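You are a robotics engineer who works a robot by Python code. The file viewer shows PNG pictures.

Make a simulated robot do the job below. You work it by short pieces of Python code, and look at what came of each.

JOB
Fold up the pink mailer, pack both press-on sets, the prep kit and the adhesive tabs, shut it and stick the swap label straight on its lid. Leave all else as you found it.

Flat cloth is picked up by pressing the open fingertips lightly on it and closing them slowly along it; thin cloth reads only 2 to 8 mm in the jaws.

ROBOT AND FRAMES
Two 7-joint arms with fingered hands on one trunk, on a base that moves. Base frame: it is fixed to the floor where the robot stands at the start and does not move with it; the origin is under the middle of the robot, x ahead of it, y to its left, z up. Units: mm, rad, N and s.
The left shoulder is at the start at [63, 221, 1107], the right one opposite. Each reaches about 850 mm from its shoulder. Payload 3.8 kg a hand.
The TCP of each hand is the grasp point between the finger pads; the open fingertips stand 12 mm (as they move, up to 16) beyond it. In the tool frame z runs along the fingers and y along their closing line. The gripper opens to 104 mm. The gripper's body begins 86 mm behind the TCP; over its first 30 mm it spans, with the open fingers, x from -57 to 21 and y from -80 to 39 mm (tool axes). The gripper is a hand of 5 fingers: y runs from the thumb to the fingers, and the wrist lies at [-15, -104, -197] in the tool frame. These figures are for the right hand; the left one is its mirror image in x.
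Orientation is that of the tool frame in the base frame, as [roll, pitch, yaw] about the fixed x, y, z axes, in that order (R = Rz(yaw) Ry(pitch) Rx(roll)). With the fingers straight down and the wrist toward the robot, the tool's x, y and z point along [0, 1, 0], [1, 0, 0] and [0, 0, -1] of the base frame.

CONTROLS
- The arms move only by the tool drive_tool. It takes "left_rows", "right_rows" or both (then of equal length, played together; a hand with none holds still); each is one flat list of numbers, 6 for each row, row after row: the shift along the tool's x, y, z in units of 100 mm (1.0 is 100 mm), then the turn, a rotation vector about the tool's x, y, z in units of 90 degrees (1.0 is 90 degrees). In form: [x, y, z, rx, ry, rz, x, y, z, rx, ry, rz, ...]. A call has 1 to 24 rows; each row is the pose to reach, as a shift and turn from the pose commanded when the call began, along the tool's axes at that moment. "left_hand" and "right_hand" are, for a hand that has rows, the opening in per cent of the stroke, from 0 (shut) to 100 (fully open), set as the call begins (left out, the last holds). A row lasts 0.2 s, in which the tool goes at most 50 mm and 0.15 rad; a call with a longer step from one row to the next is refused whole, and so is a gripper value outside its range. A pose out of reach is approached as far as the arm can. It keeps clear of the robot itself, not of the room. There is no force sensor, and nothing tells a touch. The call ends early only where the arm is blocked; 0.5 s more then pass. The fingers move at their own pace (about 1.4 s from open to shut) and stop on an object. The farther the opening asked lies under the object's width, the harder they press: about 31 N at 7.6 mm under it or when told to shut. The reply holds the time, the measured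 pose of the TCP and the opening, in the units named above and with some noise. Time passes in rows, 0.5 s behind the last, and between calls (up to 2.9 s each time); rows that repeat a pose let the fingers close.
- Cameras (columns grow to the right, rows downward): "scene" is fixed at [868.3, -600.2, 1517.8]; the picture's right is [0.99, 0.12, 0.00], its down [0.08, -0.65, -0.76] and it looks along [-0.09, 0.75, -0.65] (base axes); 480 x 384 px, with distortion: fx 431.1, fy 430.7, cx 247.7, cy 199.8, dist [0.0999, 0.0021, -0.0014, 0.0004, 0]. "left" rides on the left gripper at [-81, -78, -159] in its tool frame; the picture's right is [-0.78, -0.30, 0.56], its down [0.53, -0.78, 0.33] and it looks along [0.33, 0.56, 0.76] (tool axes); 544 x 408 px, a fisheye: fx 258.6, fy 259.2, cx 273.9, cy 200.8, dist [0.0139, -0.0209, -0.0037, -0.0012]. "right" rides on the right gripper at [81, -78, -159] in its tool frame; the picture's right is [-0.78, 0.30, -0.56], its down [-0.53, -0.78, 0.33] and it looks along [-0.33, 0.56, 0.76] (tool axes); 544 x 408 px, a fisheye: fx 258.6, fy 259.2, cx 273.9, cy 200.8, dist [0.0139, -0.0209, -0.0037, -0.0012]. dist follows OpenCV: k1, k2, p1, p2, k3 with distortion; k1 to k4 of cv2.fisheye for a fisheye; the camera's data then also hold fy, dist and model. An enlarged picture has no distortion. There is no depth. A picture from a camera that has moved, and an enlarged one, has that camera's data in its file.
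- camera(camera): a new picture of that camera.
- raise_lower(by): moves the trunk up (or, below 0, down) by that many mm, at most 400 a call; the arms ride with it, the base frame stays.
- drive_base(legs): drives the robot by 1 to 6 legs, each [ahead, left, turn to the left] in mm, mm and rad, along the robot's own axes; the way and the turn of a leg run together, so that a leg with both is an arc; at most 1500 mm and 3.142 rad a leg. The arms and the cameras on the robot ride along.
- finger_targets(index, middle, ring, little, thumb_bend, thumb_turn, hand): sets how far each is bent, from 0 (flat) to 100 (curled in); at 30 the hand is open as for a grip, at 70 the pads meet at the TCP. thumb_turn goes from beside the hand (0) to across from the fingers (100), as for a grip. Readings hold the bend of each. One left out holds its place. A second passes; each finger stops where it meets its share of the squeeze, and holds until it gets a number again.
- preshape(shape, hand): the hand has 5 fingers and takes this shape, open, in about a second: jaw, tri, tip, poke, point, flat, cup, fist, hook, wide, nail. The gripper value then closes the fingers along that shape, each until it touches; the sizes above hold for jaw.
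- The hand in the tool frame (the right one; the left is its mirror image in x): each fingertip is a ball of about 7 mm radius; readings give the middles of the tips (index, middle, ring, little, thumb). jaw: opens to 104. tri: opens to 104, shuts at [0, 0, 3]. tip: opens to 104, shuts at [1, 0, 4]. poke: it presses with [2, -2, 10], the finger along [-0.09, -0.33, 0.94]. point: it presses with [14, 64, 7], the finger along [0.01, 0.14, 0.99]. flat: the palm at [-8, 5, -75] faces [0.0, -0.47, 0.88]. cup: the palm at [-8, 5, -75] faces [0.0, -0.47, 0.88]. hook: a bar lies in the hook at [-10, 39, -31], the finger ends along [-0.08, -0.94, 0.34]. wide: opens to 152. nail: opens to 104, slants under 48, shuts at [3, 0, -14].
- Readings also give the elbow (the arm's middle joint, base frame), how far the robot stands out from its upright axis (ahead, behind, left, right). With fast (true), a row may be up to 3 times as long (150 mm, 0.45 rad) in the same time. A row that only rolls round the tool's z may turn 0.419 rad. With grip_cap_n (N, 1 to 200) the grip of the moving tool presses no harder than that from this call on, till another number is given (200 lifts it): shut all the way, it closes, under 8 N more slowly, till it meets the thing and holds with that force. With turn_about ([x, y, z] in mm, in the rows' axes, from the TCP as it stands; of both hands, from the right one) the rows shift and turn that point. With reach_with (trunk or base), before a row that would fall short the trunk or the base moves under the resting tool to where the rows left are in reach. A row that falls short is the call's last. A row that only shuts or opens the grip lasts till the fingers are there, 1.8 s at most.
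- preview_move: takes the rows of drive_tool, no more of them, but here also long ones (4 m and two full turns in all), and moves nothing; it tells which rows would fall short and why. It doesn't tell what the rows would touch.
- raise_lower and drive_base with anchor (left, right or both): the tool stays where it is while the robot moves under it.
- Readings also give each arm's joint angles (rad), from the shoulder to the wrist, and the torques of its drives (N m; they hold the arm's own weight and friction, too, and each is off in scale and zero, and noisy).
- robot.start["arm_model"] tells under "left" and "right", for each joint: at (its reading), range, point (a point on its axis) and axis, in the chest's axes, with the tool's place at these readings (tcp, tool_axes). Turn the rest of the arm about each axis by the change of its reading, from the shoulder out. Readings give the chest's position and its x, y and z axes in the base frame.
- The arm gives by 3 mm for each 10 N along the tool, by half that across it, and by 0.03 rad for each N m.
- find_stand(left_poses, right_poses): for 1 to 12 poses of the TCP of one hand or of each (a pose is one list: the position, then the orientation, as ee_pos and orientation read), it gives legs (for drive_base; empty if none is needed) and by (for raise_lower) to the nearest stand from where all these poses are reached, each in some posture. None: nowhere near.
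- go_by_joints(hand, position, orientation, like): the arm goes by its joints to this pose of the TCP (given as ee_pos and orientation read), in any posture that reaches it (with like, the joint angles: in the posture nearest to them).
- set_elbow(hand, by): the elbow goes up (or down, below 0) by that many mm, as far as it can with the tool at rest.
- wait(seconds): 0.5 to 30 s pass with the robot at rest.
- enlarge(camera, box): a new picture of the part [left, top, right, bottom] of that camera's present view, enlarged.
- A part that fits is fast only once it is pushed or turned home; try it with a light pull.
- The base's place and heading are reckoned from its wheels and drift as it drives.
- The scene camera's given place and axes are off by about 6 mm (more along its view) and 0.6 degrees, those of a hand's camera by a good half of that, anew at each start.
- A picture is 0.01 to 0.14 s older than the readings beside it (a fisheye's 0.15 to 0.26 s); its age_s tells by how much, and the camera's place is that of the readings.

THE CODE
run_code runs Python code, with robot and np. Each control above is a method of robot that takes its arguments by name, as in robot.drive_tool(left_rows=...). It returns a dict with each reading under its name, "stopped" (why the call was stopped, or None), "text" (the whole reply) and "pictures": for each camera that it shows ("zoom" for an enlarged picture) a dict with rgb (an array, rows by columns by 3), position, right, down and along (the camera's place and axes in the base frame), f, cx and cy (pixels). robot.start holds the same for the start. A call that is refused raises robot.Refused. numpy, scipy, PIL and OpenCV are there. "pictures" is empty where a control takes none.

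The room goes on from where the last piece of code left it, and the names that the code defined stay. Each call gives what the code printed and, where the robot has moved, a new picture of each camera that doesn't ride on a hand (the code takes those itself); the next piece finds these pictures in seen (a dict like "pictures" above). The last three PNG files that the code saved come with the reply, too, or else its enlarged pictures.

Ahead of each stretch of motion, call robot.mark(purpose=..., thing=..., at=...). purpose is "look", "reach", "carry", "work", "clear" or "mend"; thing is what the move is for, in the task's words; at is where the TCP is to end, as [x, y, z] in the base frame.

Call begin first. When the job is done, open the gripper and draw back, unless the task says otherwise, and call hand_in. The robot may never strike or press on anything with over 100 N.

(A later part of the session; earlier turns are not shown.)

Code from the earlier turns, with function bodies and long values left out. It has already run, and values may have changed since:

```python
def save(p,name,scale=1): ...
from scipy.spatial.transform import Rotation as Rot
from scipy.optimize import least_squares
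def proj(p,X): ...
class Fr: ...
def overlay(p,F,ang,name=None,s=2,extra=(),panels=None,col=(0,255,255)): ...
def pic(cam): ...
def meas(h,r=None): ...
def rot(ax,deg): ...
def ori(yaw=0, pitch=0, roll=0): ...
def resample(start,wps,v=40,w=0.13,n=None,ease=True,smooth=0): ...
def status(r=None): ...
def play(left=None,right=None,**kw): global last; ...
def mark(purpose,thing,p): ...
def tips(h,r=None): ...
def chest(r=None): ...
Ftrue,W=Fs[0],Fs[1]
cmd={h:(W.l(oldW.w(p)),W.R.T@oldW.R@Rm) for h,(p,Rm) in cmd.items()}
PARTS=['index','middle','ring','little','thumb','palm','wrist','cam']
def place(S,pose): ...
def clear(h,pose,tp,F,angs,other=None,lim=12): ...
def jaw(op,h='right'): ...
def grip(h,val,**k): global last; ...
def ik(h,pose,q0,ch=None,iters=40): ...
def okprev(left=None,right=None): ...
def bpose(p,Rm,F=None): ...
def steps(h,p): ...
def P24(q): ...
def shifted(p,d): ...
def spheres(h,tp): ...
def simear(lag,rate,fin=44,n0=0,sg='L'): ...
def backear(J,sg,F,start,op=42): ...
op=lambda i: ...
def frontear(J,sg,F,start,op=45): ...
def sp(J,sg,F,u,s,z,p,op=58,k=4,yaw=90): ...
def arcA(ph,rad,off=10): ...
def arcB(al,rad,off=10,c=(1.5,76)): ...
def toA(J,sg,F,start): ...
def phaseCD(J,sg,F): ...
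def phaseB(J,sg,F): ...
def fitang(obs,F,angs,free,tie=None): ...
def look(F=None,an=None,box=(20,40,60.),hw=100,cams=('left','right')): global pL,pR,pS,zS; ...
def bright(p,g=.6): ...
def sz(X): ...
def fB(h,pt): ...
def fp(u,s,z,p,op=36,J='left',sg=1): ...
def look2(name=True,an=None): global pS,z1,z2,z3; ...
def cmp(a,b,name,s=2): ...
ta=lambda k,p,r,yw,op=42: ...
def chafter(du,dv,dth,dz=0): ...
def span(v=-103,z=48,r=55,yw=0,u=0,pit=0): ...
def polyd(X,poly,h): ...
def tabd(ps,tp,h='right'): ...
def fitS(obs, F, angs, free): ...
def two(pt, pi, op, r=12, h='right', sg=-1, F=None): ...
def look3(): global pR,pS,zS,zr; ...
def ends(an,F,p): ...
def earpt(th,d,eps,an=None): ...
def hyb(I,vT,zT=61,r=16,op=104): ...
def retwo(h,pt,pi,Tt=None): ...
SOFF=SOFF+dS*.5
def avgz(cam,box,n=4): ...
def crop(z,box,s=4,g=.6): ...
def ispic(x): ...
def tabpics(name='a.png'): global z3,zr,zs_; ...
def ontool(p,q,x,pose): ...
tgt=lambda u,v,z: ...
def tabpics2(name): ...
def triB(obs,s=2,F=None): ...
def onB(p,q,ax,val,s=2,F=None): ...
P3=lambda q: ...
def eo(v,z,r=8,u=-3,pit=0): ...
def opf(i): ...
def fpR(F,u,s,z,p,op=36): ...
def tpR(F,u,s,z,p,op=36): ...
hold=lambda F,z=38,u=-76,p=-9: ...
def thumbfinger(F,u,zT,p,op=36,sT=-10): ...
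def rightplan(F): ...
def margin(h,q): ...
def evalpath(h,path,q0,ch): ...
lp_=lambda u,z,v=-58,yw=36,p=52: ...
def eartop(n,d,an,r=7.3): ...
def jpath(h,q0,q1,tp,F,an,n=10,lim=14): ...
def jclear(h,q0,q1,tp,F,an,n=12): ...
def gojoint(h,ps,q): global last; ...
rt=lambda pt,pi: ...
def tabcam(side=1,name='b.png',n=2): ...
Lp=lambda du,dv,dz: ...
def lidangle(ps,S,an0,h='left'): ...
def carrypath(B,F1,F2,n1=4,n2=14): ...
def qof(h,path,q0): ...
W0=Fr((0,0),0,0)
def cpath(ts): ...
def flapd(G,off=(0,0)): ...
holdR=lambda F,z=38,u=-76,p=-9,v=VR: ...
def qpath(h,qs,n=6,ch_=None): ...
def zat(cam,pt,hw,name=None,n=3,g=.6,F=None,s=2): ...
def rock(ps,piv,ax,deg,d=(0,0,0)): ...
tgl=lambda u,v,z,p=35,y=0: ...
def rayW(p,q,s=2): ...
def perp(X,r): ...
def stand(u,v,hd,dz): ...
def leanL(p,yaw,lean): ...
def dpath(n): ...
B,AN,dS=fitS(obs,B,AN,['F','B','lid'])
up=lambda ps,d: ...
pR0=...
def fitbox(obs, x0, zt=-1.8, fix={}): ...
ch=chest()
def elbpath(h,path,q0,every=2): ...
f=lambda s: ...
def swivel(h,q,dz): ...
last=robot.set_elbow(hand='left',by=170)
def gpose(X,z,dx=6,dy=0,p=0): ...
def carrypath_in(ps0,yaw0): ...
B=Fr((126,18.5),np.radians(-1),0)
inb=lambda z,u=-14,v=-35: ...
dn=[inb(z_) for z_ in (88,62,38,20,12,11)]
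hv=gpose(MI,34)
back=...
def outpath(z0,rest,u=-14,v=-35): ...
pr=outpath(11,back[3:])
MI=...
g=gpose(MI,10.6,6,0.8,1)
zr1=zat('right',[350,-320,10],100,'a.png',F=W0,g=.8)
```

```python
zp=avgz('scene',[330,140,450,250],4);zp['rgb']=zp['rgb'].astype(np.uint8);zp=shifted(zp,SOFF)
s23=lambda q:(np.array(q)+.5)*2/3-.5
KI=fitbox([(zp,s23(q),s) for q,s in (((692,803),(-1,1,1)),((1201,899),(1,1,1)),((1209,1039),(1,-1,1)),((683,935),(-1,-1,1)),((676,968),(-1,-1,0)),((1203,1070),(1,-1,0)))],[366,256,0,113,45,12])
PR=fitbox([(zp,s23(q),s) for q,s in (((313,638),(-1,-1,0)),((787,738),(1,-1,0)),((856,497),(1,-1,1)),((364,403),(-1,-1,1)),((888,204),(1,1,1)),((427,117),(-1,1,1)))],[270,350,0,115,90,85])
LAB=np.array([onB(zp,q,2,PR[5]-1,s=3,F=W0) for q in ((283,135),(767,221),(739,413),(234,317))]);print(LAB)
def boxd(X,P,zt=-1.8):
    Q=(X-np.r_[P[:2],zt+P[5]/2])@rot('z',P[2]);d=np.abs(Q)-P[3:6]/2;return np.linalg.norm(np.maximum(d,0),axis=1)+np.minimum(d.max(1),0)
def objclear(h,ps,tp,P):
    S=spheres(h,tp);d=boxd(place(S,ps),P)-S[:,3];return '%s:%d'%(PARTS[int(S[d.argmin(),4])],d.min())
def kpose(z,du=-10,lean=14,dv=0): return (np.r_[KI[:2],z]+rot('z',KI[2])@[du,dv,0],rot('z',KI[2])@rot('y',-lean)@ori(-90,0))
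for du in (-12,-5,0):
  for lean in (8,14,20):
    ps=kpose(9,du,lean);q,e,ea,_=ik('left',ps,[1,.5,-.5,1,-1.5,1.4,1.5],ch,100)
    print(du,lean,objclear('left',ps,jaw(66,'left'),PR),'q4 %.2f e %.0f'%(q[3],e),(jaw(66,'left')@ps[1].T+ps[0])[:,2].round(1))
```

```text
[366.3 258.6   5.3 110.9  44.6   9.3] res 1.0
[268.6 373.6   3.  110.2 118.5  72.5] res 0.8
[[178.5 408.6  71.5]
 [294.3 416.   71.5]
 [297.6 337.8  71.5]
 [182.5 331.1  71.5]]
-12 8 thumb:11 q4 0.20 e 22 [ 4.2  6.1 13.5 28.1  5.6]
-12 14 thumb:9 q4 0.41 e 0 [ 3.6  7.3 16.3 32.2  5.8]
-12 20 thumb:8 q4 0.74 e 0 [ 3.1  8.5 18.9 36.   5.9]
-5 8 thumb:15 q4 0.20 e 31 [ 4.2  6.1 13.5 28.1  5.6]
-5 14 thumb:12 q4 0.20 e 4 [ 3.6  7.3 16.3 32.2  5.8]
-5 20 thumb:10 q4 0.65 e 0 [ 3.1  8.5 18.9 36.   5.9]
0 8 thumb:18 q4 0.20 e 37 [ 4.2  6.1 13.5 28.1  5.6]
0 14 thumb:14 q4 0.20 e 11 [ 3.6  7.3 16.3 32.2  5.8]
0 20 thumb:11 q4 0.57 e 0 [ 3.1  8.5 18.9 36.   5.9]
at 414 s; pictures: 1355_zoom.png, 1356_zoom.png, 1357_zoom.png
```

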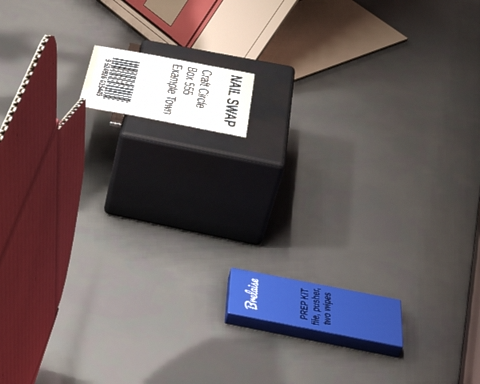

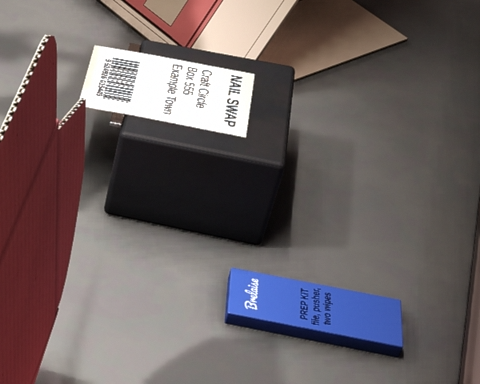

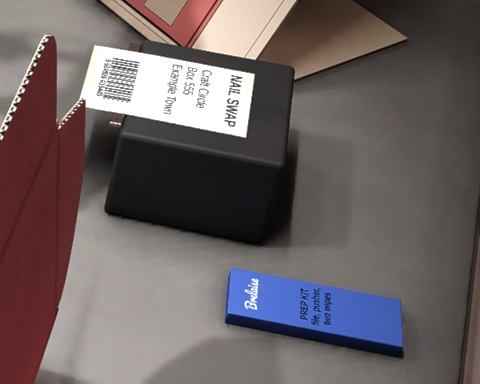

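```python
def inpath(ps0,yaw0):
    p=ps0[0];return [(p+[-2,0,18],ps0[1]),(p+[-20,2,60],ps0[1]),(np.array([210.,-285,112]),ori(yaw0+24,0)),(np.array([128.,-236,122]),ori(58,0)),bpose([-22,-135,122],ori(82,0)),inb(106)]
pr=resample(cmd['right'],inpath(cmd['right'],MI[2]),v=42,w=.13,smooth=2)+[inb(z_) for z_ in (84,58,36,25,22.5)]
LEAN=17
kh=kpose(48,-6,LEAN)
pl=resample(cmd['left'],[leanL([150,290,150],-76,8),kpose(140,-60,14),kpose(100,-6,LEAN),kh],v=30,smooth=2)
tp=np.array(last['right_fingertips']);tl=jaw(64,'left')
print(len(pr),len(pl),[clear('right',ps,tp,B,AN,None,9) for ps in pr[2:]])
print([objclear('left',ps,tl,PR)+' '+clear('left',ps,tl,B,AN,None,20) for ps in pl])
ch=chest();elbpath('left',pl,np.array(last['left_joint angles']))
if okprev(right=pr,left=pl+[kpose(8,-6,LEAN)]):
    mark('carry','press-on set mint (right hand); left hand reaches for the prep kit',pr[-1][0])
    play(right=pr,left=pl,left_hand=64/1.52);status();print(W.l(np.array(last['left_elbow'])).round(),B.l(tips('right')).round(1),fB('right',meas('right')[0]))
    zr1=zat('right',[-6,-35,10],110,'a.png',g=.8);zl1=zat('left',[366,262,10],120,'b.png',F=W0,g=.8)
```

```text
23 16 ['', '', '', '', '', '', '', '', '', '', '', '', '', '', '', '', '', '', '', '', '']
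['little:149 ', 'little:134 ', 'little:120 ', 'ring:108 ', 'ring:99 ', 'thumb:83 ', 'thumb:69 ', 'thumb:62 ', 'thumb:61 ', 'thumb:60 ', 'thumb:56 ', 'thumb:47 ', 'thumb:34 ', 'thumb:27 ', 'thumb:21 ', 'thumb:16 ']
[-271  562  282] m0.34 [-238  546  351] m0.50 [-196  523  381] m0.52 [-150  495  390] m0.36 [-106  461  385] m0.20 [-64 421 366] m0.03 [-34 386 334] m-0.10 [-20 364 300] m-0.18 [-18 361 289] m-0.19
left pos [358.7 259.4  48.1] err [-1.6  1.4  0.1] roterr [-0.2 -0.1 -0. ] open 64.2 q [ 1.51  0.36 -0.74  0.61 -1.72  1.36  1.6 ]
right pos [110.5 -14.4  23.4] err [-0.9  1.9  0.9] roterr [ 0.4 -0.4 -0.1] open 90.2 q [ 1.37  0.86 -1.21  1.86  1.69 -1.14 -0.66]
t 419.5 stopped None
[-25. 356. 210.] [[-21.2  20.1  19.6]
 [ -4.1  20.4  19.6]
 [ 13.4  20.2  24.2]
 [ 28.   15.6  39.3]
 [-15.7 -85.9  20.1]] [ 1.7  0.6 -7.3]
at 419 s; pictures: scene, a.png, b.png
```

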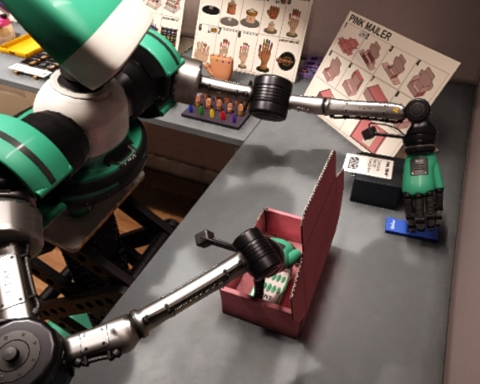

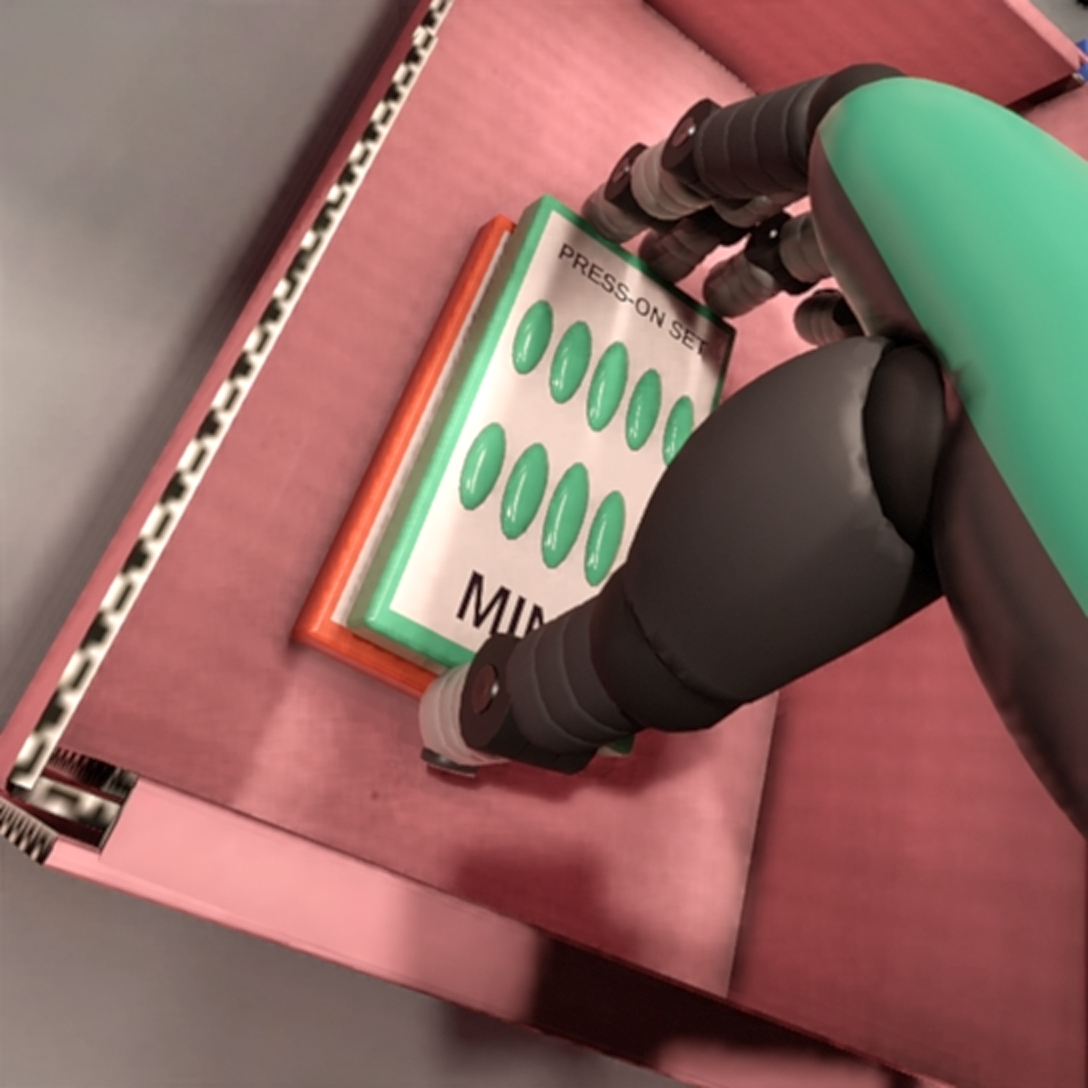

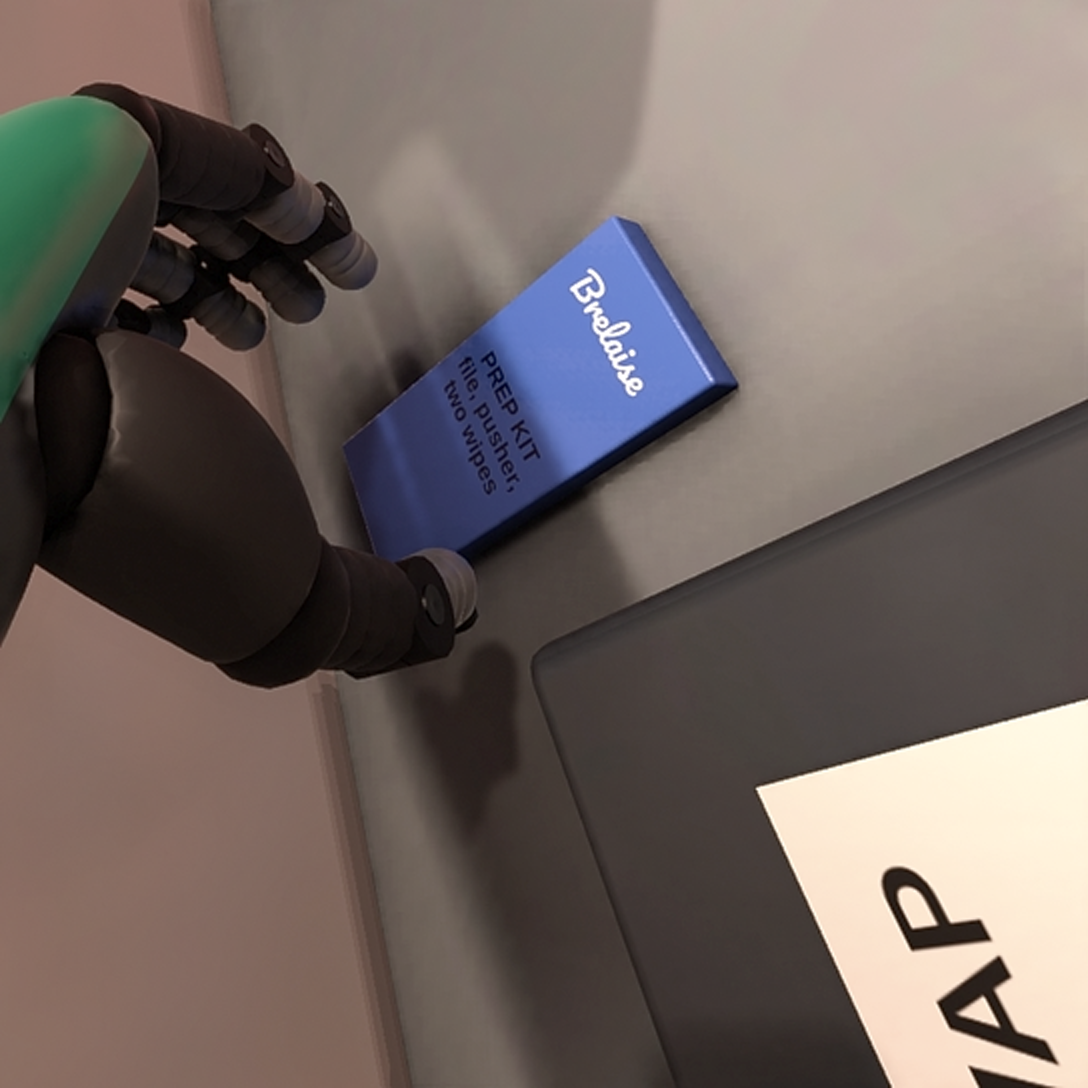

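```python
KI0=KI.copy()
KI=fitbox([(zl1,(614,214),(-1,-1,1)),(zl1,(718,386),(-1,1,1)),(zl1,(344,445),(1,-1,1)),(zl1,(740,385),(-1,1,0)),(zl1,(638,222),(-1,-1,0))],KI,fix={3:111,4:44.6})
KI2=fitbox([(zl1,(614,214),(-1,-1,1)),(zl1,(718,386),(-1,1,1)),(zl1,(344,445),(1,-1,1)),(zl1,(740,385),(-1,1,0)),(zl1,(638,222),(-1,-1,0))],KI)
print('printer corner',onB(zl1,(531,655),2,70,F=W0),'model',(PR[:2]+rot('z',PR[2])[:2,:2]@[PR[3]/2,-PR[4]/2]).round(),'label corner',onB(zl1,(757,787),2,71.5,F=W0))
print(objclear('left',kpose(8,-6,LEAN),jaw(64,'left'),PR),tips('left').round(1))
TB=fitbox([(pR0,q,s) for q,s in (((433,533),(1,1,1)),((513,550),(1,-1,1)),((505,675),(-1,-1,1)),((421,665),(-1,1,1)))],[155,-312,18,78,54,10],fix={5:10})
```

```text
[360.6 258.9   5.1 111.   44.7   8.7] res 0.7
[359.7 259.3   5.5 109.2  45.2   9.5] res 0.5
printer corner [319.  316.1  70. ] model [327. 317.] label corner [292.1 336.1  71.5]
thumb:8 [[358.  220.4  42.9]
 [373.7 222.   48.1]
 [388.8 223.   55.9]
 [399.9 221.3  72.3]
 [355.7 299.3  45.2]]
[ 162.2 -319.3   18.7   79.3   54.9   10. ] res 0.5
at 419 s; pictures: none, as the robot has not moved
```

```python
KI[:3]=[360.2,259.1,5.3]
def kpose(z,du=-5,lean=17,dv=-1,p=2): return (np.r_[KI[:2],z]+rot('z',KI[2])@[du,dv,0],rot('z',KI[2])@rot('y',-lean)@ori(-90,p))
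TB[:2]+=[0,6]
hv=gpose(TB,36)
pr=[cmd['right']]*2+outpath(22.5,[(np.array([122.,-235,120]),ori(56,0)),(hv[0]+[-8,14,50],ori(TB[2]+6,0)),hv])
pl=[kpose(z_) for z_ in (38,26,16,11,9.6)]
print(len(pr),[clear('right',ps,jaw(104),B,AN,None,8) for ps in pr])
if okprev(right=pr,left=pl):
    mark('reach','prep kit (left hand), adhesive tabs (right hand)',pl[-1][0])
    play(right=pr,left=pl,right_hand=100,grip_cap_n=200);status();print(tips('left').round(1),fB('left',meas('left')[0]))
    zr1=zat('right',[160,-312,10],110,'a.png',F=W0,g=.8);zl1=zat('left',[360,262,10],110,'b.png',F=W0,g=.8)
```

```text
18 ['iR/thumb:8', 'iR/thumb:8', 'iR/thumb:8', 'iR/thumb:8', '', '', '', '', '', '', '', '', '', '', '', '', '', '']
left pos [356.8 259.4  11.3] err [1.4 1.8 1.7] roterr [ 0.2 -0.1 -0.1] open 64.5 q [ 1.45  0.36 -0.72  0.59 -1.69  1.32  1.54]
right pos [ 160.1 -306.9   32.7] err [-0.3  0.7 -3.3] roterr [0.1 0.2 0.1] open 96.7 q [ 1.2   1.52 -1.07  1.93  1.44 -0.85  0.13]
t 423.6 stopped None
[[355.6 220.2   7.1]
 [371.3 221.8  12.3]
 [386.4 222.8  20.1]
 [397.5 221.4  36.5]
 [354.2 299.2   7.4]] [ 3.2 -2.5 -6.7]
at 429 s; pictures: scene, a.png, b.png
```

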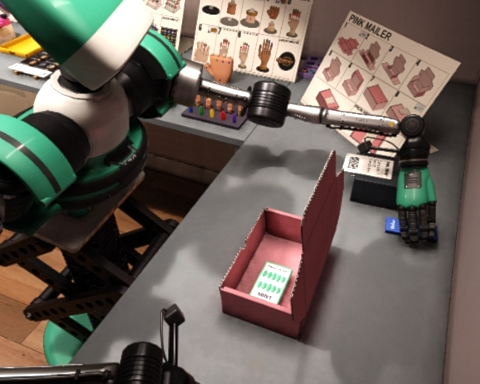

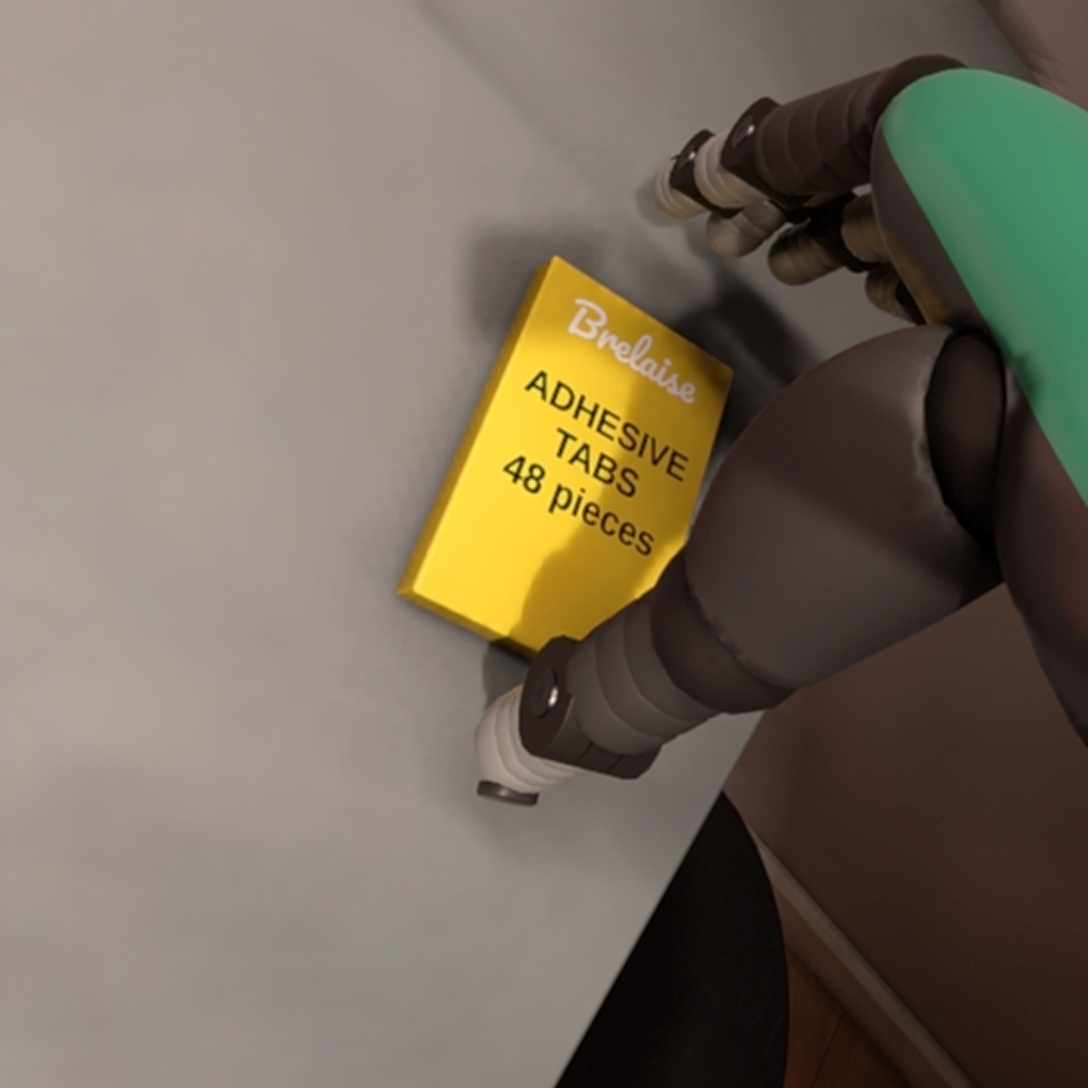

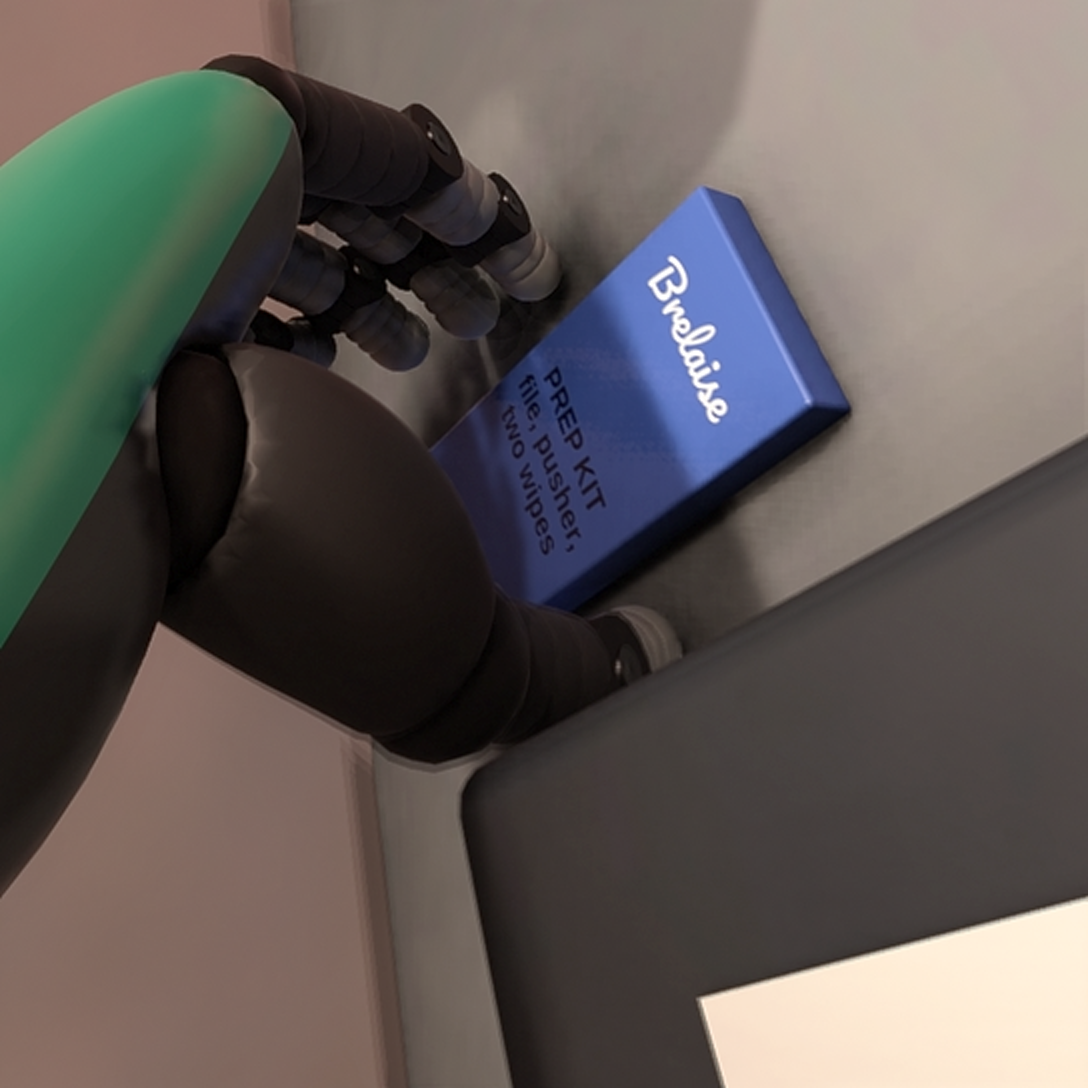

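```python
TB=fitbox([(zr1,(556,254),(1,1,1)),(zr1,(733,371),(1,-1,1)),(zr1,(413,592),(-1,1,1)),(zr1,(397,593),(-1,1,0))],TB,fix={3:79,4:54.8})
fitbox([(zl1,(703,186),(-1,-1,1)),(zl1,(806,403),(-1,1,1)),(zl1,(851,409),(-1,1,0)),(zl1,(739,197),(-1,-1,0))],KI,fix={3:111,4:44.6})
g=gpose(TB,12,6,0,1)
mark('reach','prep kit (left hand), adhesive tabs (right hand)',g[0])
play(left=[kpose(9.9)]*4,right=[gpose(TB,25,6,0,1),gpose(TB,16,6,0,1),g,g],left_hand=0,right_hand=92/1.04,grip_cap_n=10)
print(last['left_opening'],tips('left').round(1),fB('left',meas('left')[0]));print(last['right_opening'],tips('right').round(1),fB('right',meas('right')[0]))
zl1=zat('left',[360,262,10],110,'b.png',F=W0,g=.8,n=1)
```

```text
[ 165.7 -316.5   19.4   79.    54.8    9.2] res 0.4
[359.4 259.    4.8 111.   44.5  10.1] res 0.7
40.9 [[354.9 232.1   7.6]
 [370.  235.3  12.4]
 [384.8 238.6  19.6]
 [396.4 235.6  36.3]
 [355.1 291.7   8.1]] [ 3.9 -2.3 -6.9]
95.0 [[ 208.6 -289.8    6.1]
 [ 217.  -303.8    7.4]
 [ 222.7 -317.8   11.5]
 [ 226.3 -334.9   29.1]
 [ 112.  -328.9    7.1]] [ 2.7 -2.  -1. ]
at 430 s; pictures: scene, b.png
```

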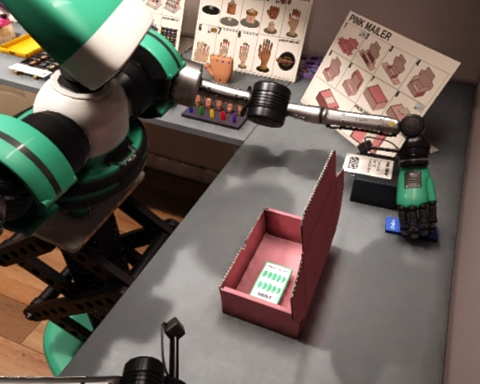

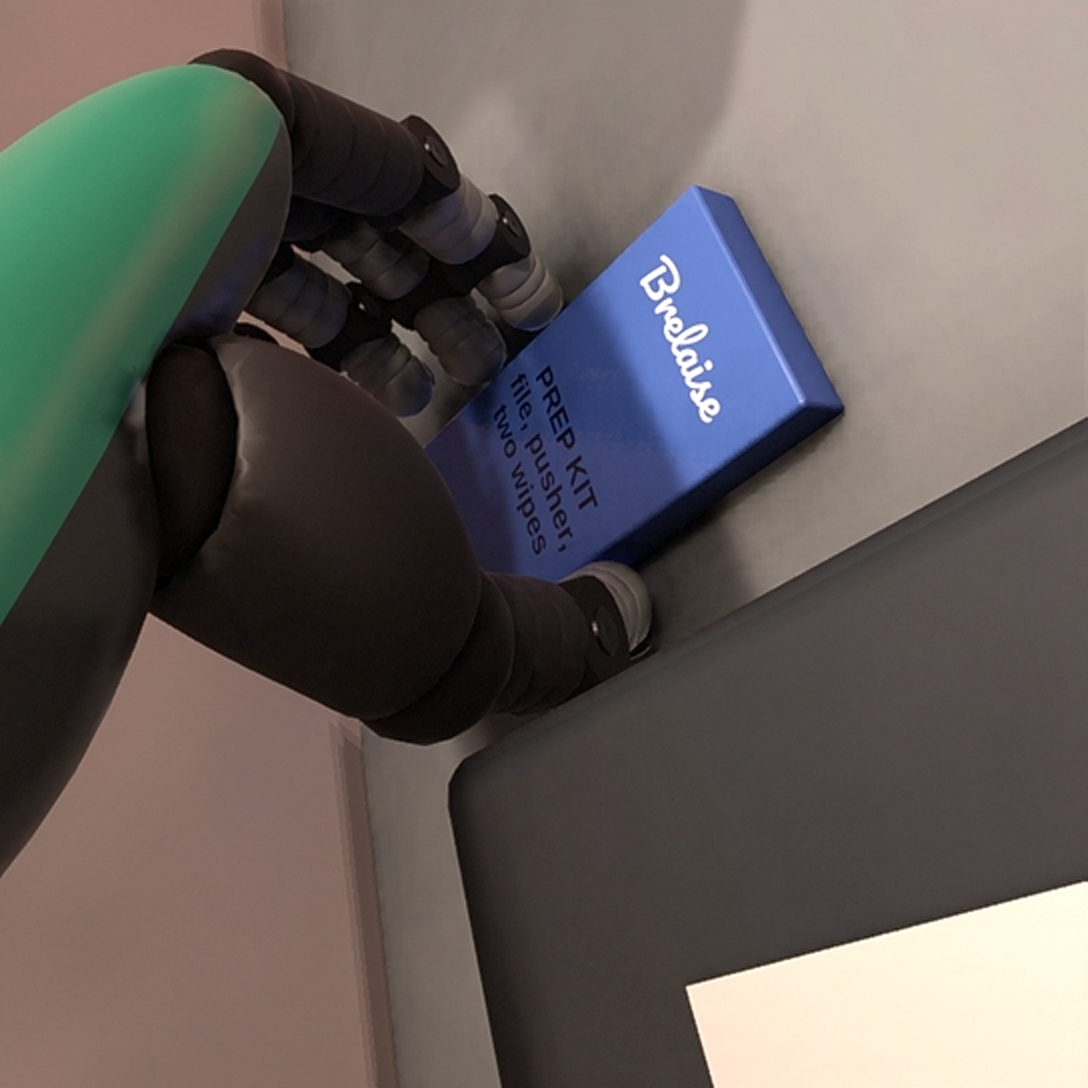

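```python
g=gpose(TB,11.3,6,0,1)
mark('carry','prep kit',kpose(50)[0])
play(left=[kpose(14),kpose(22),kpose(34),kpose(50)],right=[g]*4,right_hand=0,grip_cap_n=10)
print(last['left_opening'],tips('left').round(1));print(last['right_opening'],tips('right').round(1),fB('right',meas('right')[0]))
zl1=zat('left',[360,262,48],110,'b.png',F=W0,g=.8,n=1);zr1=zat('right',[160,-312,10],100,'a.png',F=W0,g=.8,n=1)
```

```text
36.1 [[353.  232.7  45.2]
 [368.5 236.7  49.7]
 [383.6 243.3  57.5]
 [394.2 242.1  74.8]
 [354.3 288.4  45.3]]
83.2 [[ 208.5 -289.     6.5]
 [ 213.4 -306.3    8.4]
 [ 216.5 -319.6   11.8]
 [ 218.9 -335.4   24.5]
 [ 123.2 -324.     6.4]] [ 3.3 -1.9 -2. ]
at 432 s; pictures: scene, b.png, a.png
```

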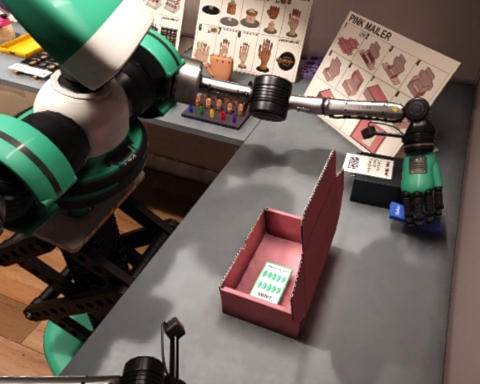

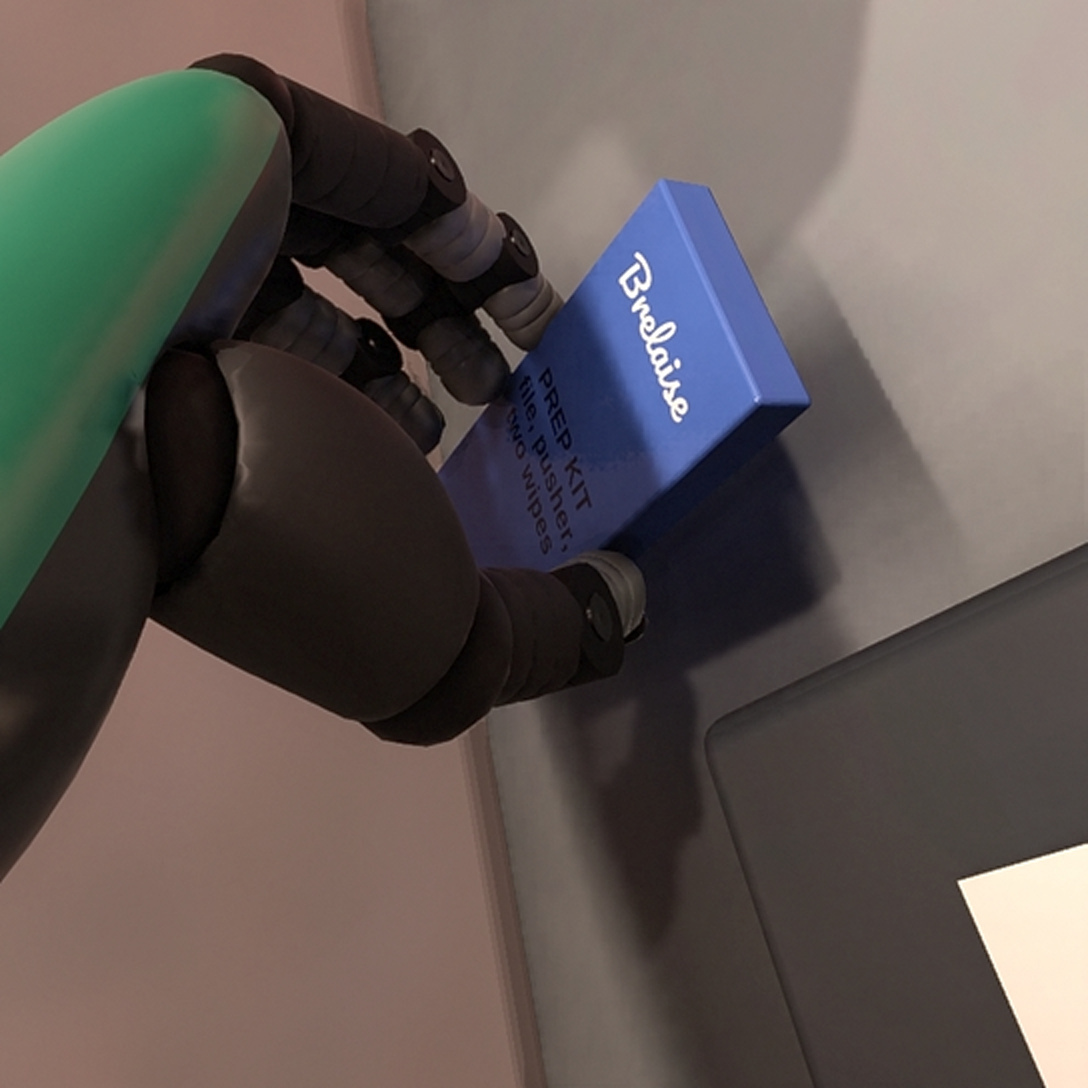

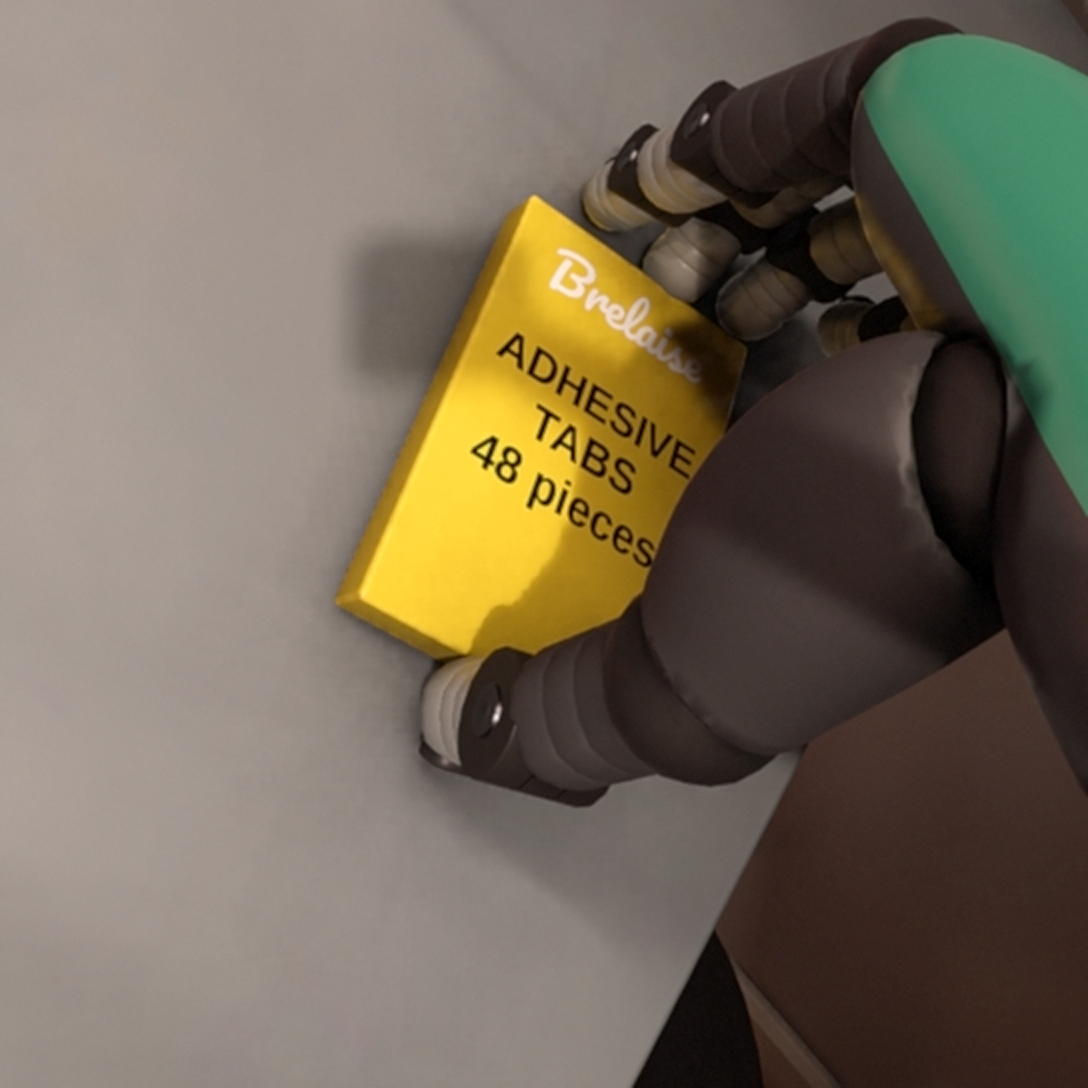

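```python
zs=zat('scene',[362,260,40],40,'a.png',F=W0,g=.8,n=2);zl1=zat('left',[360,262,48],110,'b.png',F=W0,g=.8,n=1)
def fit6(obs,dims,x0):
    def f(x):
        Rm=Rot.from_euler('xyz',x[3:],degrees=True).as_matrix();o=[]
        for p,q,s in obs: P=x[:3]+Rm@(np.array(s)*dims/2);o+=list((proj(p,P[None])[0]-((np.array(q)+.5)/2-.5))*np.linalg.norm(P-p['position'])/p['f'])
        return o
    so=least_squares(f,np.array(x0,float));print(so.x.round(1),np.abs(so.fun).max().round(1));return so.x
x=fit6([(zl1,(663,180),(-1,-1,1)),(zl1,(760,402),(-1,1,1)),(zl1,(708,187),(-1,-1,-1)),(zl1,(810,402),(-1,1,-1))],np.array([111,44.6,10]),[360,259,40,0,15,5]);print(last['clock'])
```

```text
[361.9 255.7  34.9   1.3  11.3   4.3] 0.1
431.6
at 432 s; pictures: a.png, b.png
```

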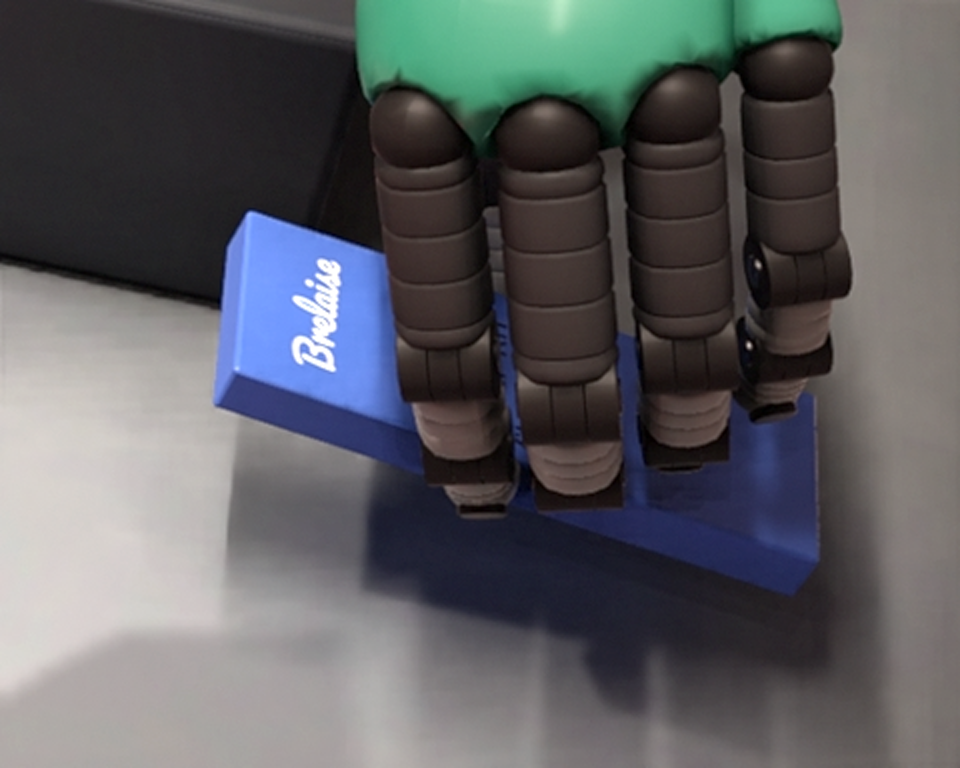

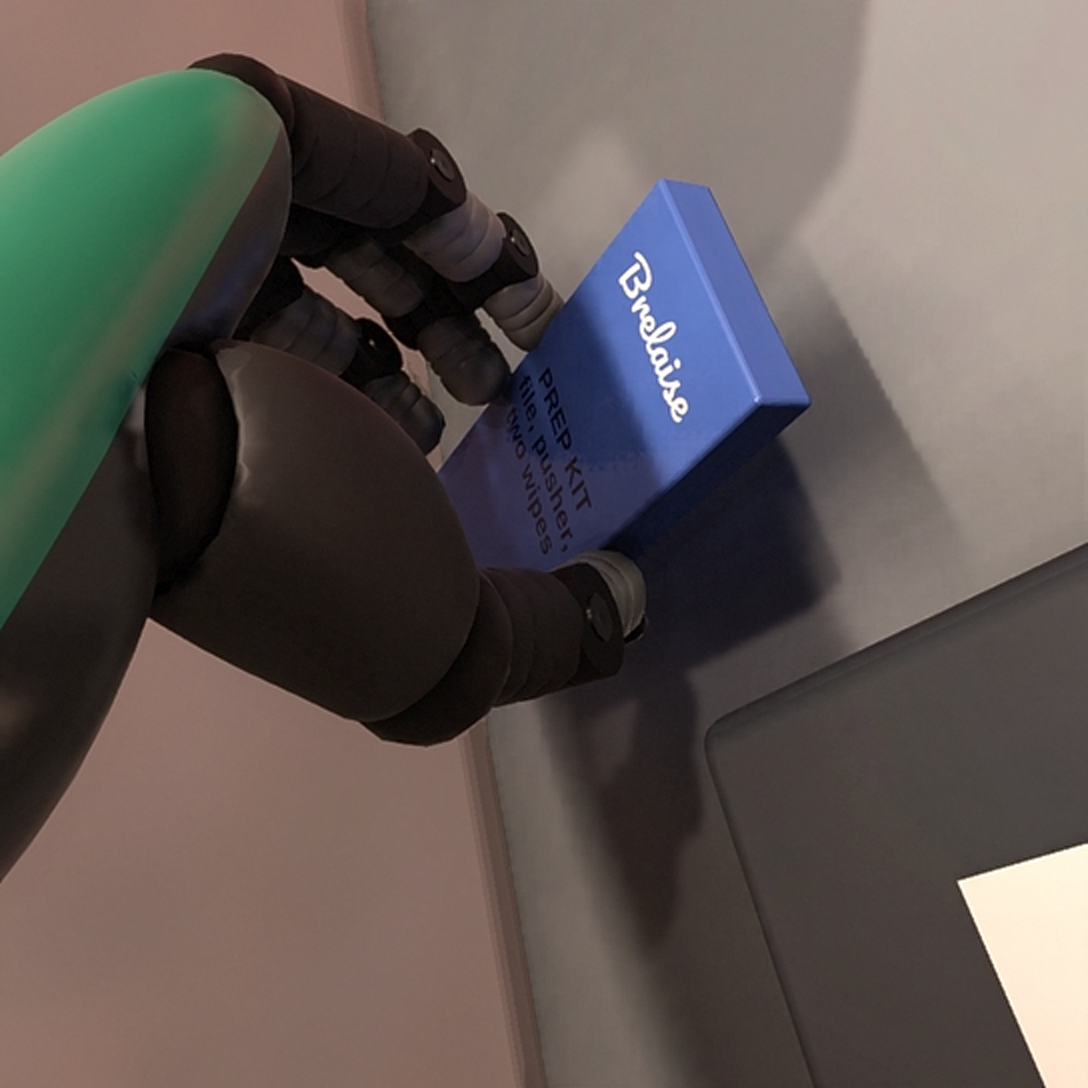

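```python
def inl(z,u=-3,v=58,lean=19): return bpose([u,v,z],rot('y',-lean)@ori(-90,2))
tl=np.array(last['left_fingertips'])
pl=resample(cmd['left'],[kpose(92,-22,17,6),leanL([230,272,112],-88,17),leanL([122,255,114],-90,18),inl(112,-14,130),inl(104)],v=38,smooth=2)
print(len(pl),[objclear('left',ps,tl,PR)+' '+clear('left',ps,tl,B,AN,None,14) for ps in pl])
print([clear('left',inl(z_),jaw(54,'left'),B,AN,None,12) for z_ in (70,40,11)])
p=cmd['right'][0]
pr=resample(cmd['right'],[(p+[0,0,20],cmd['right'][1]),(p+[-12,6,70],cmd['right'][1]),(np.array([122.,-270,118]),ori(48,0))],v=25,smooth=1)
print([clear('right',ps,jaw(80),B,AN,('left',pl[-1],tl),14) for ps in pr])
if okprev(left=pl,right=pr):
    mark('carry','prep kit',inl(11)[0])
    play(left=pl,right=pr);status();print(W.l(np.array(last['left_elbow'])).round())
    pL=pic('left');overlay(pL,B,AN,'l.png',2);pR=pic('right');save(pR,'r.png',1)
```

```text
14 ['thumb:14 ', 'thumb:18 ', 'thumb:21 ', 'thumb:25 ', 'thumb:29 ', 'thumb:36 ', 'thumb:58 ', 'thumb:83 ', 'thumb:105 ', 'thumb:126 ', 'thumb:150 ', 'thumb:174 ', 'thumb:195 ', 'thumb:214 ']
['iL/thumb:4 sL/thumb:5 oL/thumb:12', 'iL/thumb:-1 sL/thumb:0 eFL/thumb:6 oL/thumb:8', 'iL/thumb:-2 base/index:-1 base/thumb:-1 sL/thumb:0 table/thumb:0 table/index:1 base/middle:4 eFL/thumb:4 oL/thumb:6 table/middle:6']
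['', '', '', '', '', '', '', '']
left pos [123.2  77.5 106.4] err [-0.8  1.   2.4] roterr [0.1 0.  0.2] open 34.9 q [ 1.14  0.62 -0.76  2.02 -1.84  1.37  2.52]
right pos [ 121.7 -271.   117.7] err [-0.3 -1.  -0.3] roterr [0.2 0.1 0.2] open 81.8 q [ 1.28  1.54 -0.92  1.94  1.89 -1.12 -0.47]
t 435.0 stopped None
[-89. 425. 135.]
at 435 s; pictures: scene, l.png, r.png
```

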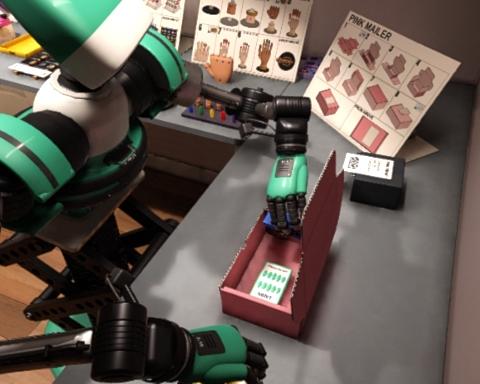

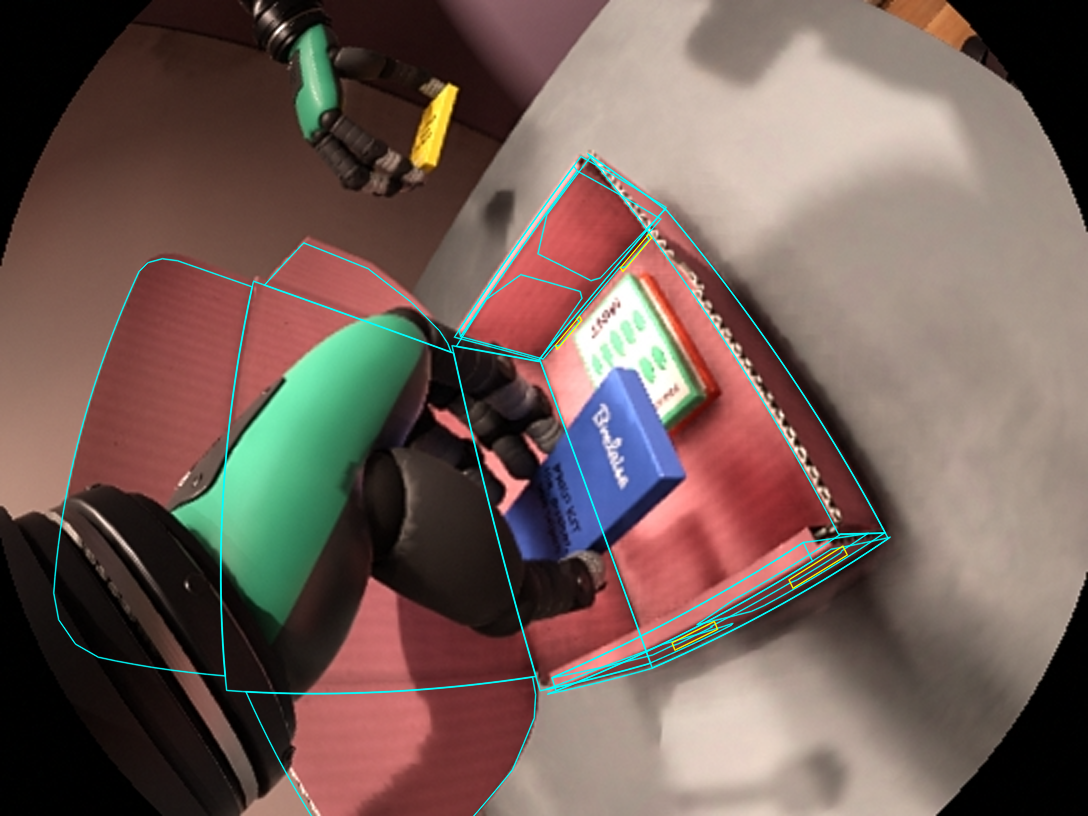

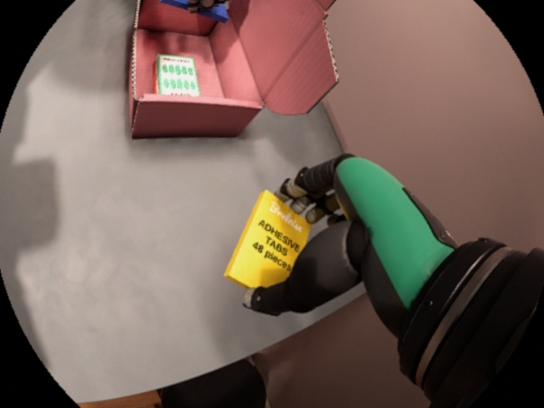

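```python
print(onB(pL,(806,533),2,75),onB(pL,(553,676),2,75),onB(pL,(703,396),2,20),onB(pL,(672,418),2,20))
def inl(z,u=-5,v=52,lean=17): return bpose([u,v,z],rot('y',-lean)@ori(-90,0))
dn=[inl(z_) for z_ in (88,64,42,26,17,13)]
ch=chest();elbpath('left',dn,np.array(last['left_joint angles']),1)
print([clear('left',inl(z_),jaw(52,'left'),B,AN,None,12) for z_ in (70,40,13)])
```

```text
[-71.1 110.3  75. ] [ 65.7 111.8  75. ] [-37.   15.5  20. ] [-15.7  12.8  20. ]
[-85 419 133] m0.47 [-94 422 123] m0.49 [-101  423  116] m0.52 [-106  425  110] m0.53 [-109  425  108] m0.54 [-110  425  106] m0.54
['iL/thumb:11 sL/thumb:12', 'iL/thumb:7 sL/thumb:8', 'base/index:0 base/thumb:2 table/index:2 base/middle:4 table/thumb:4 iL/thumb:6 table/middle:6 sL/thumb:8 eFL/thumb:12']
at 435 s; pictures: none, as the robot has not moved
```

```python
dn=[inl(z_,v=53.5) for z_ in (88,64,42,26,17,12.5)]
if okprev(left=dn):
    mark('carry','prep kit',dn[-1][0])
    play(left=dn);print(B.l(tips('left')).round(1),fB('left',meas('left')[0]),W.l(np.array(last['left_elbow'])).round())
    zl1=zat('left',[5,55,10],110,'b.png',g=.8,n=1)
```

```text
[[-8.7 30.2 10.9]
 [ 7.9 32.9 17.5]
 [23.2 37.  23.2]
 [33.5 34.6 40.5]
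 [-2.2 84.6 11.9]] [ 1.4 -2.9 -7.4] [-113.  428.  104.]
at 437 s; pictures: scene, b.png
```

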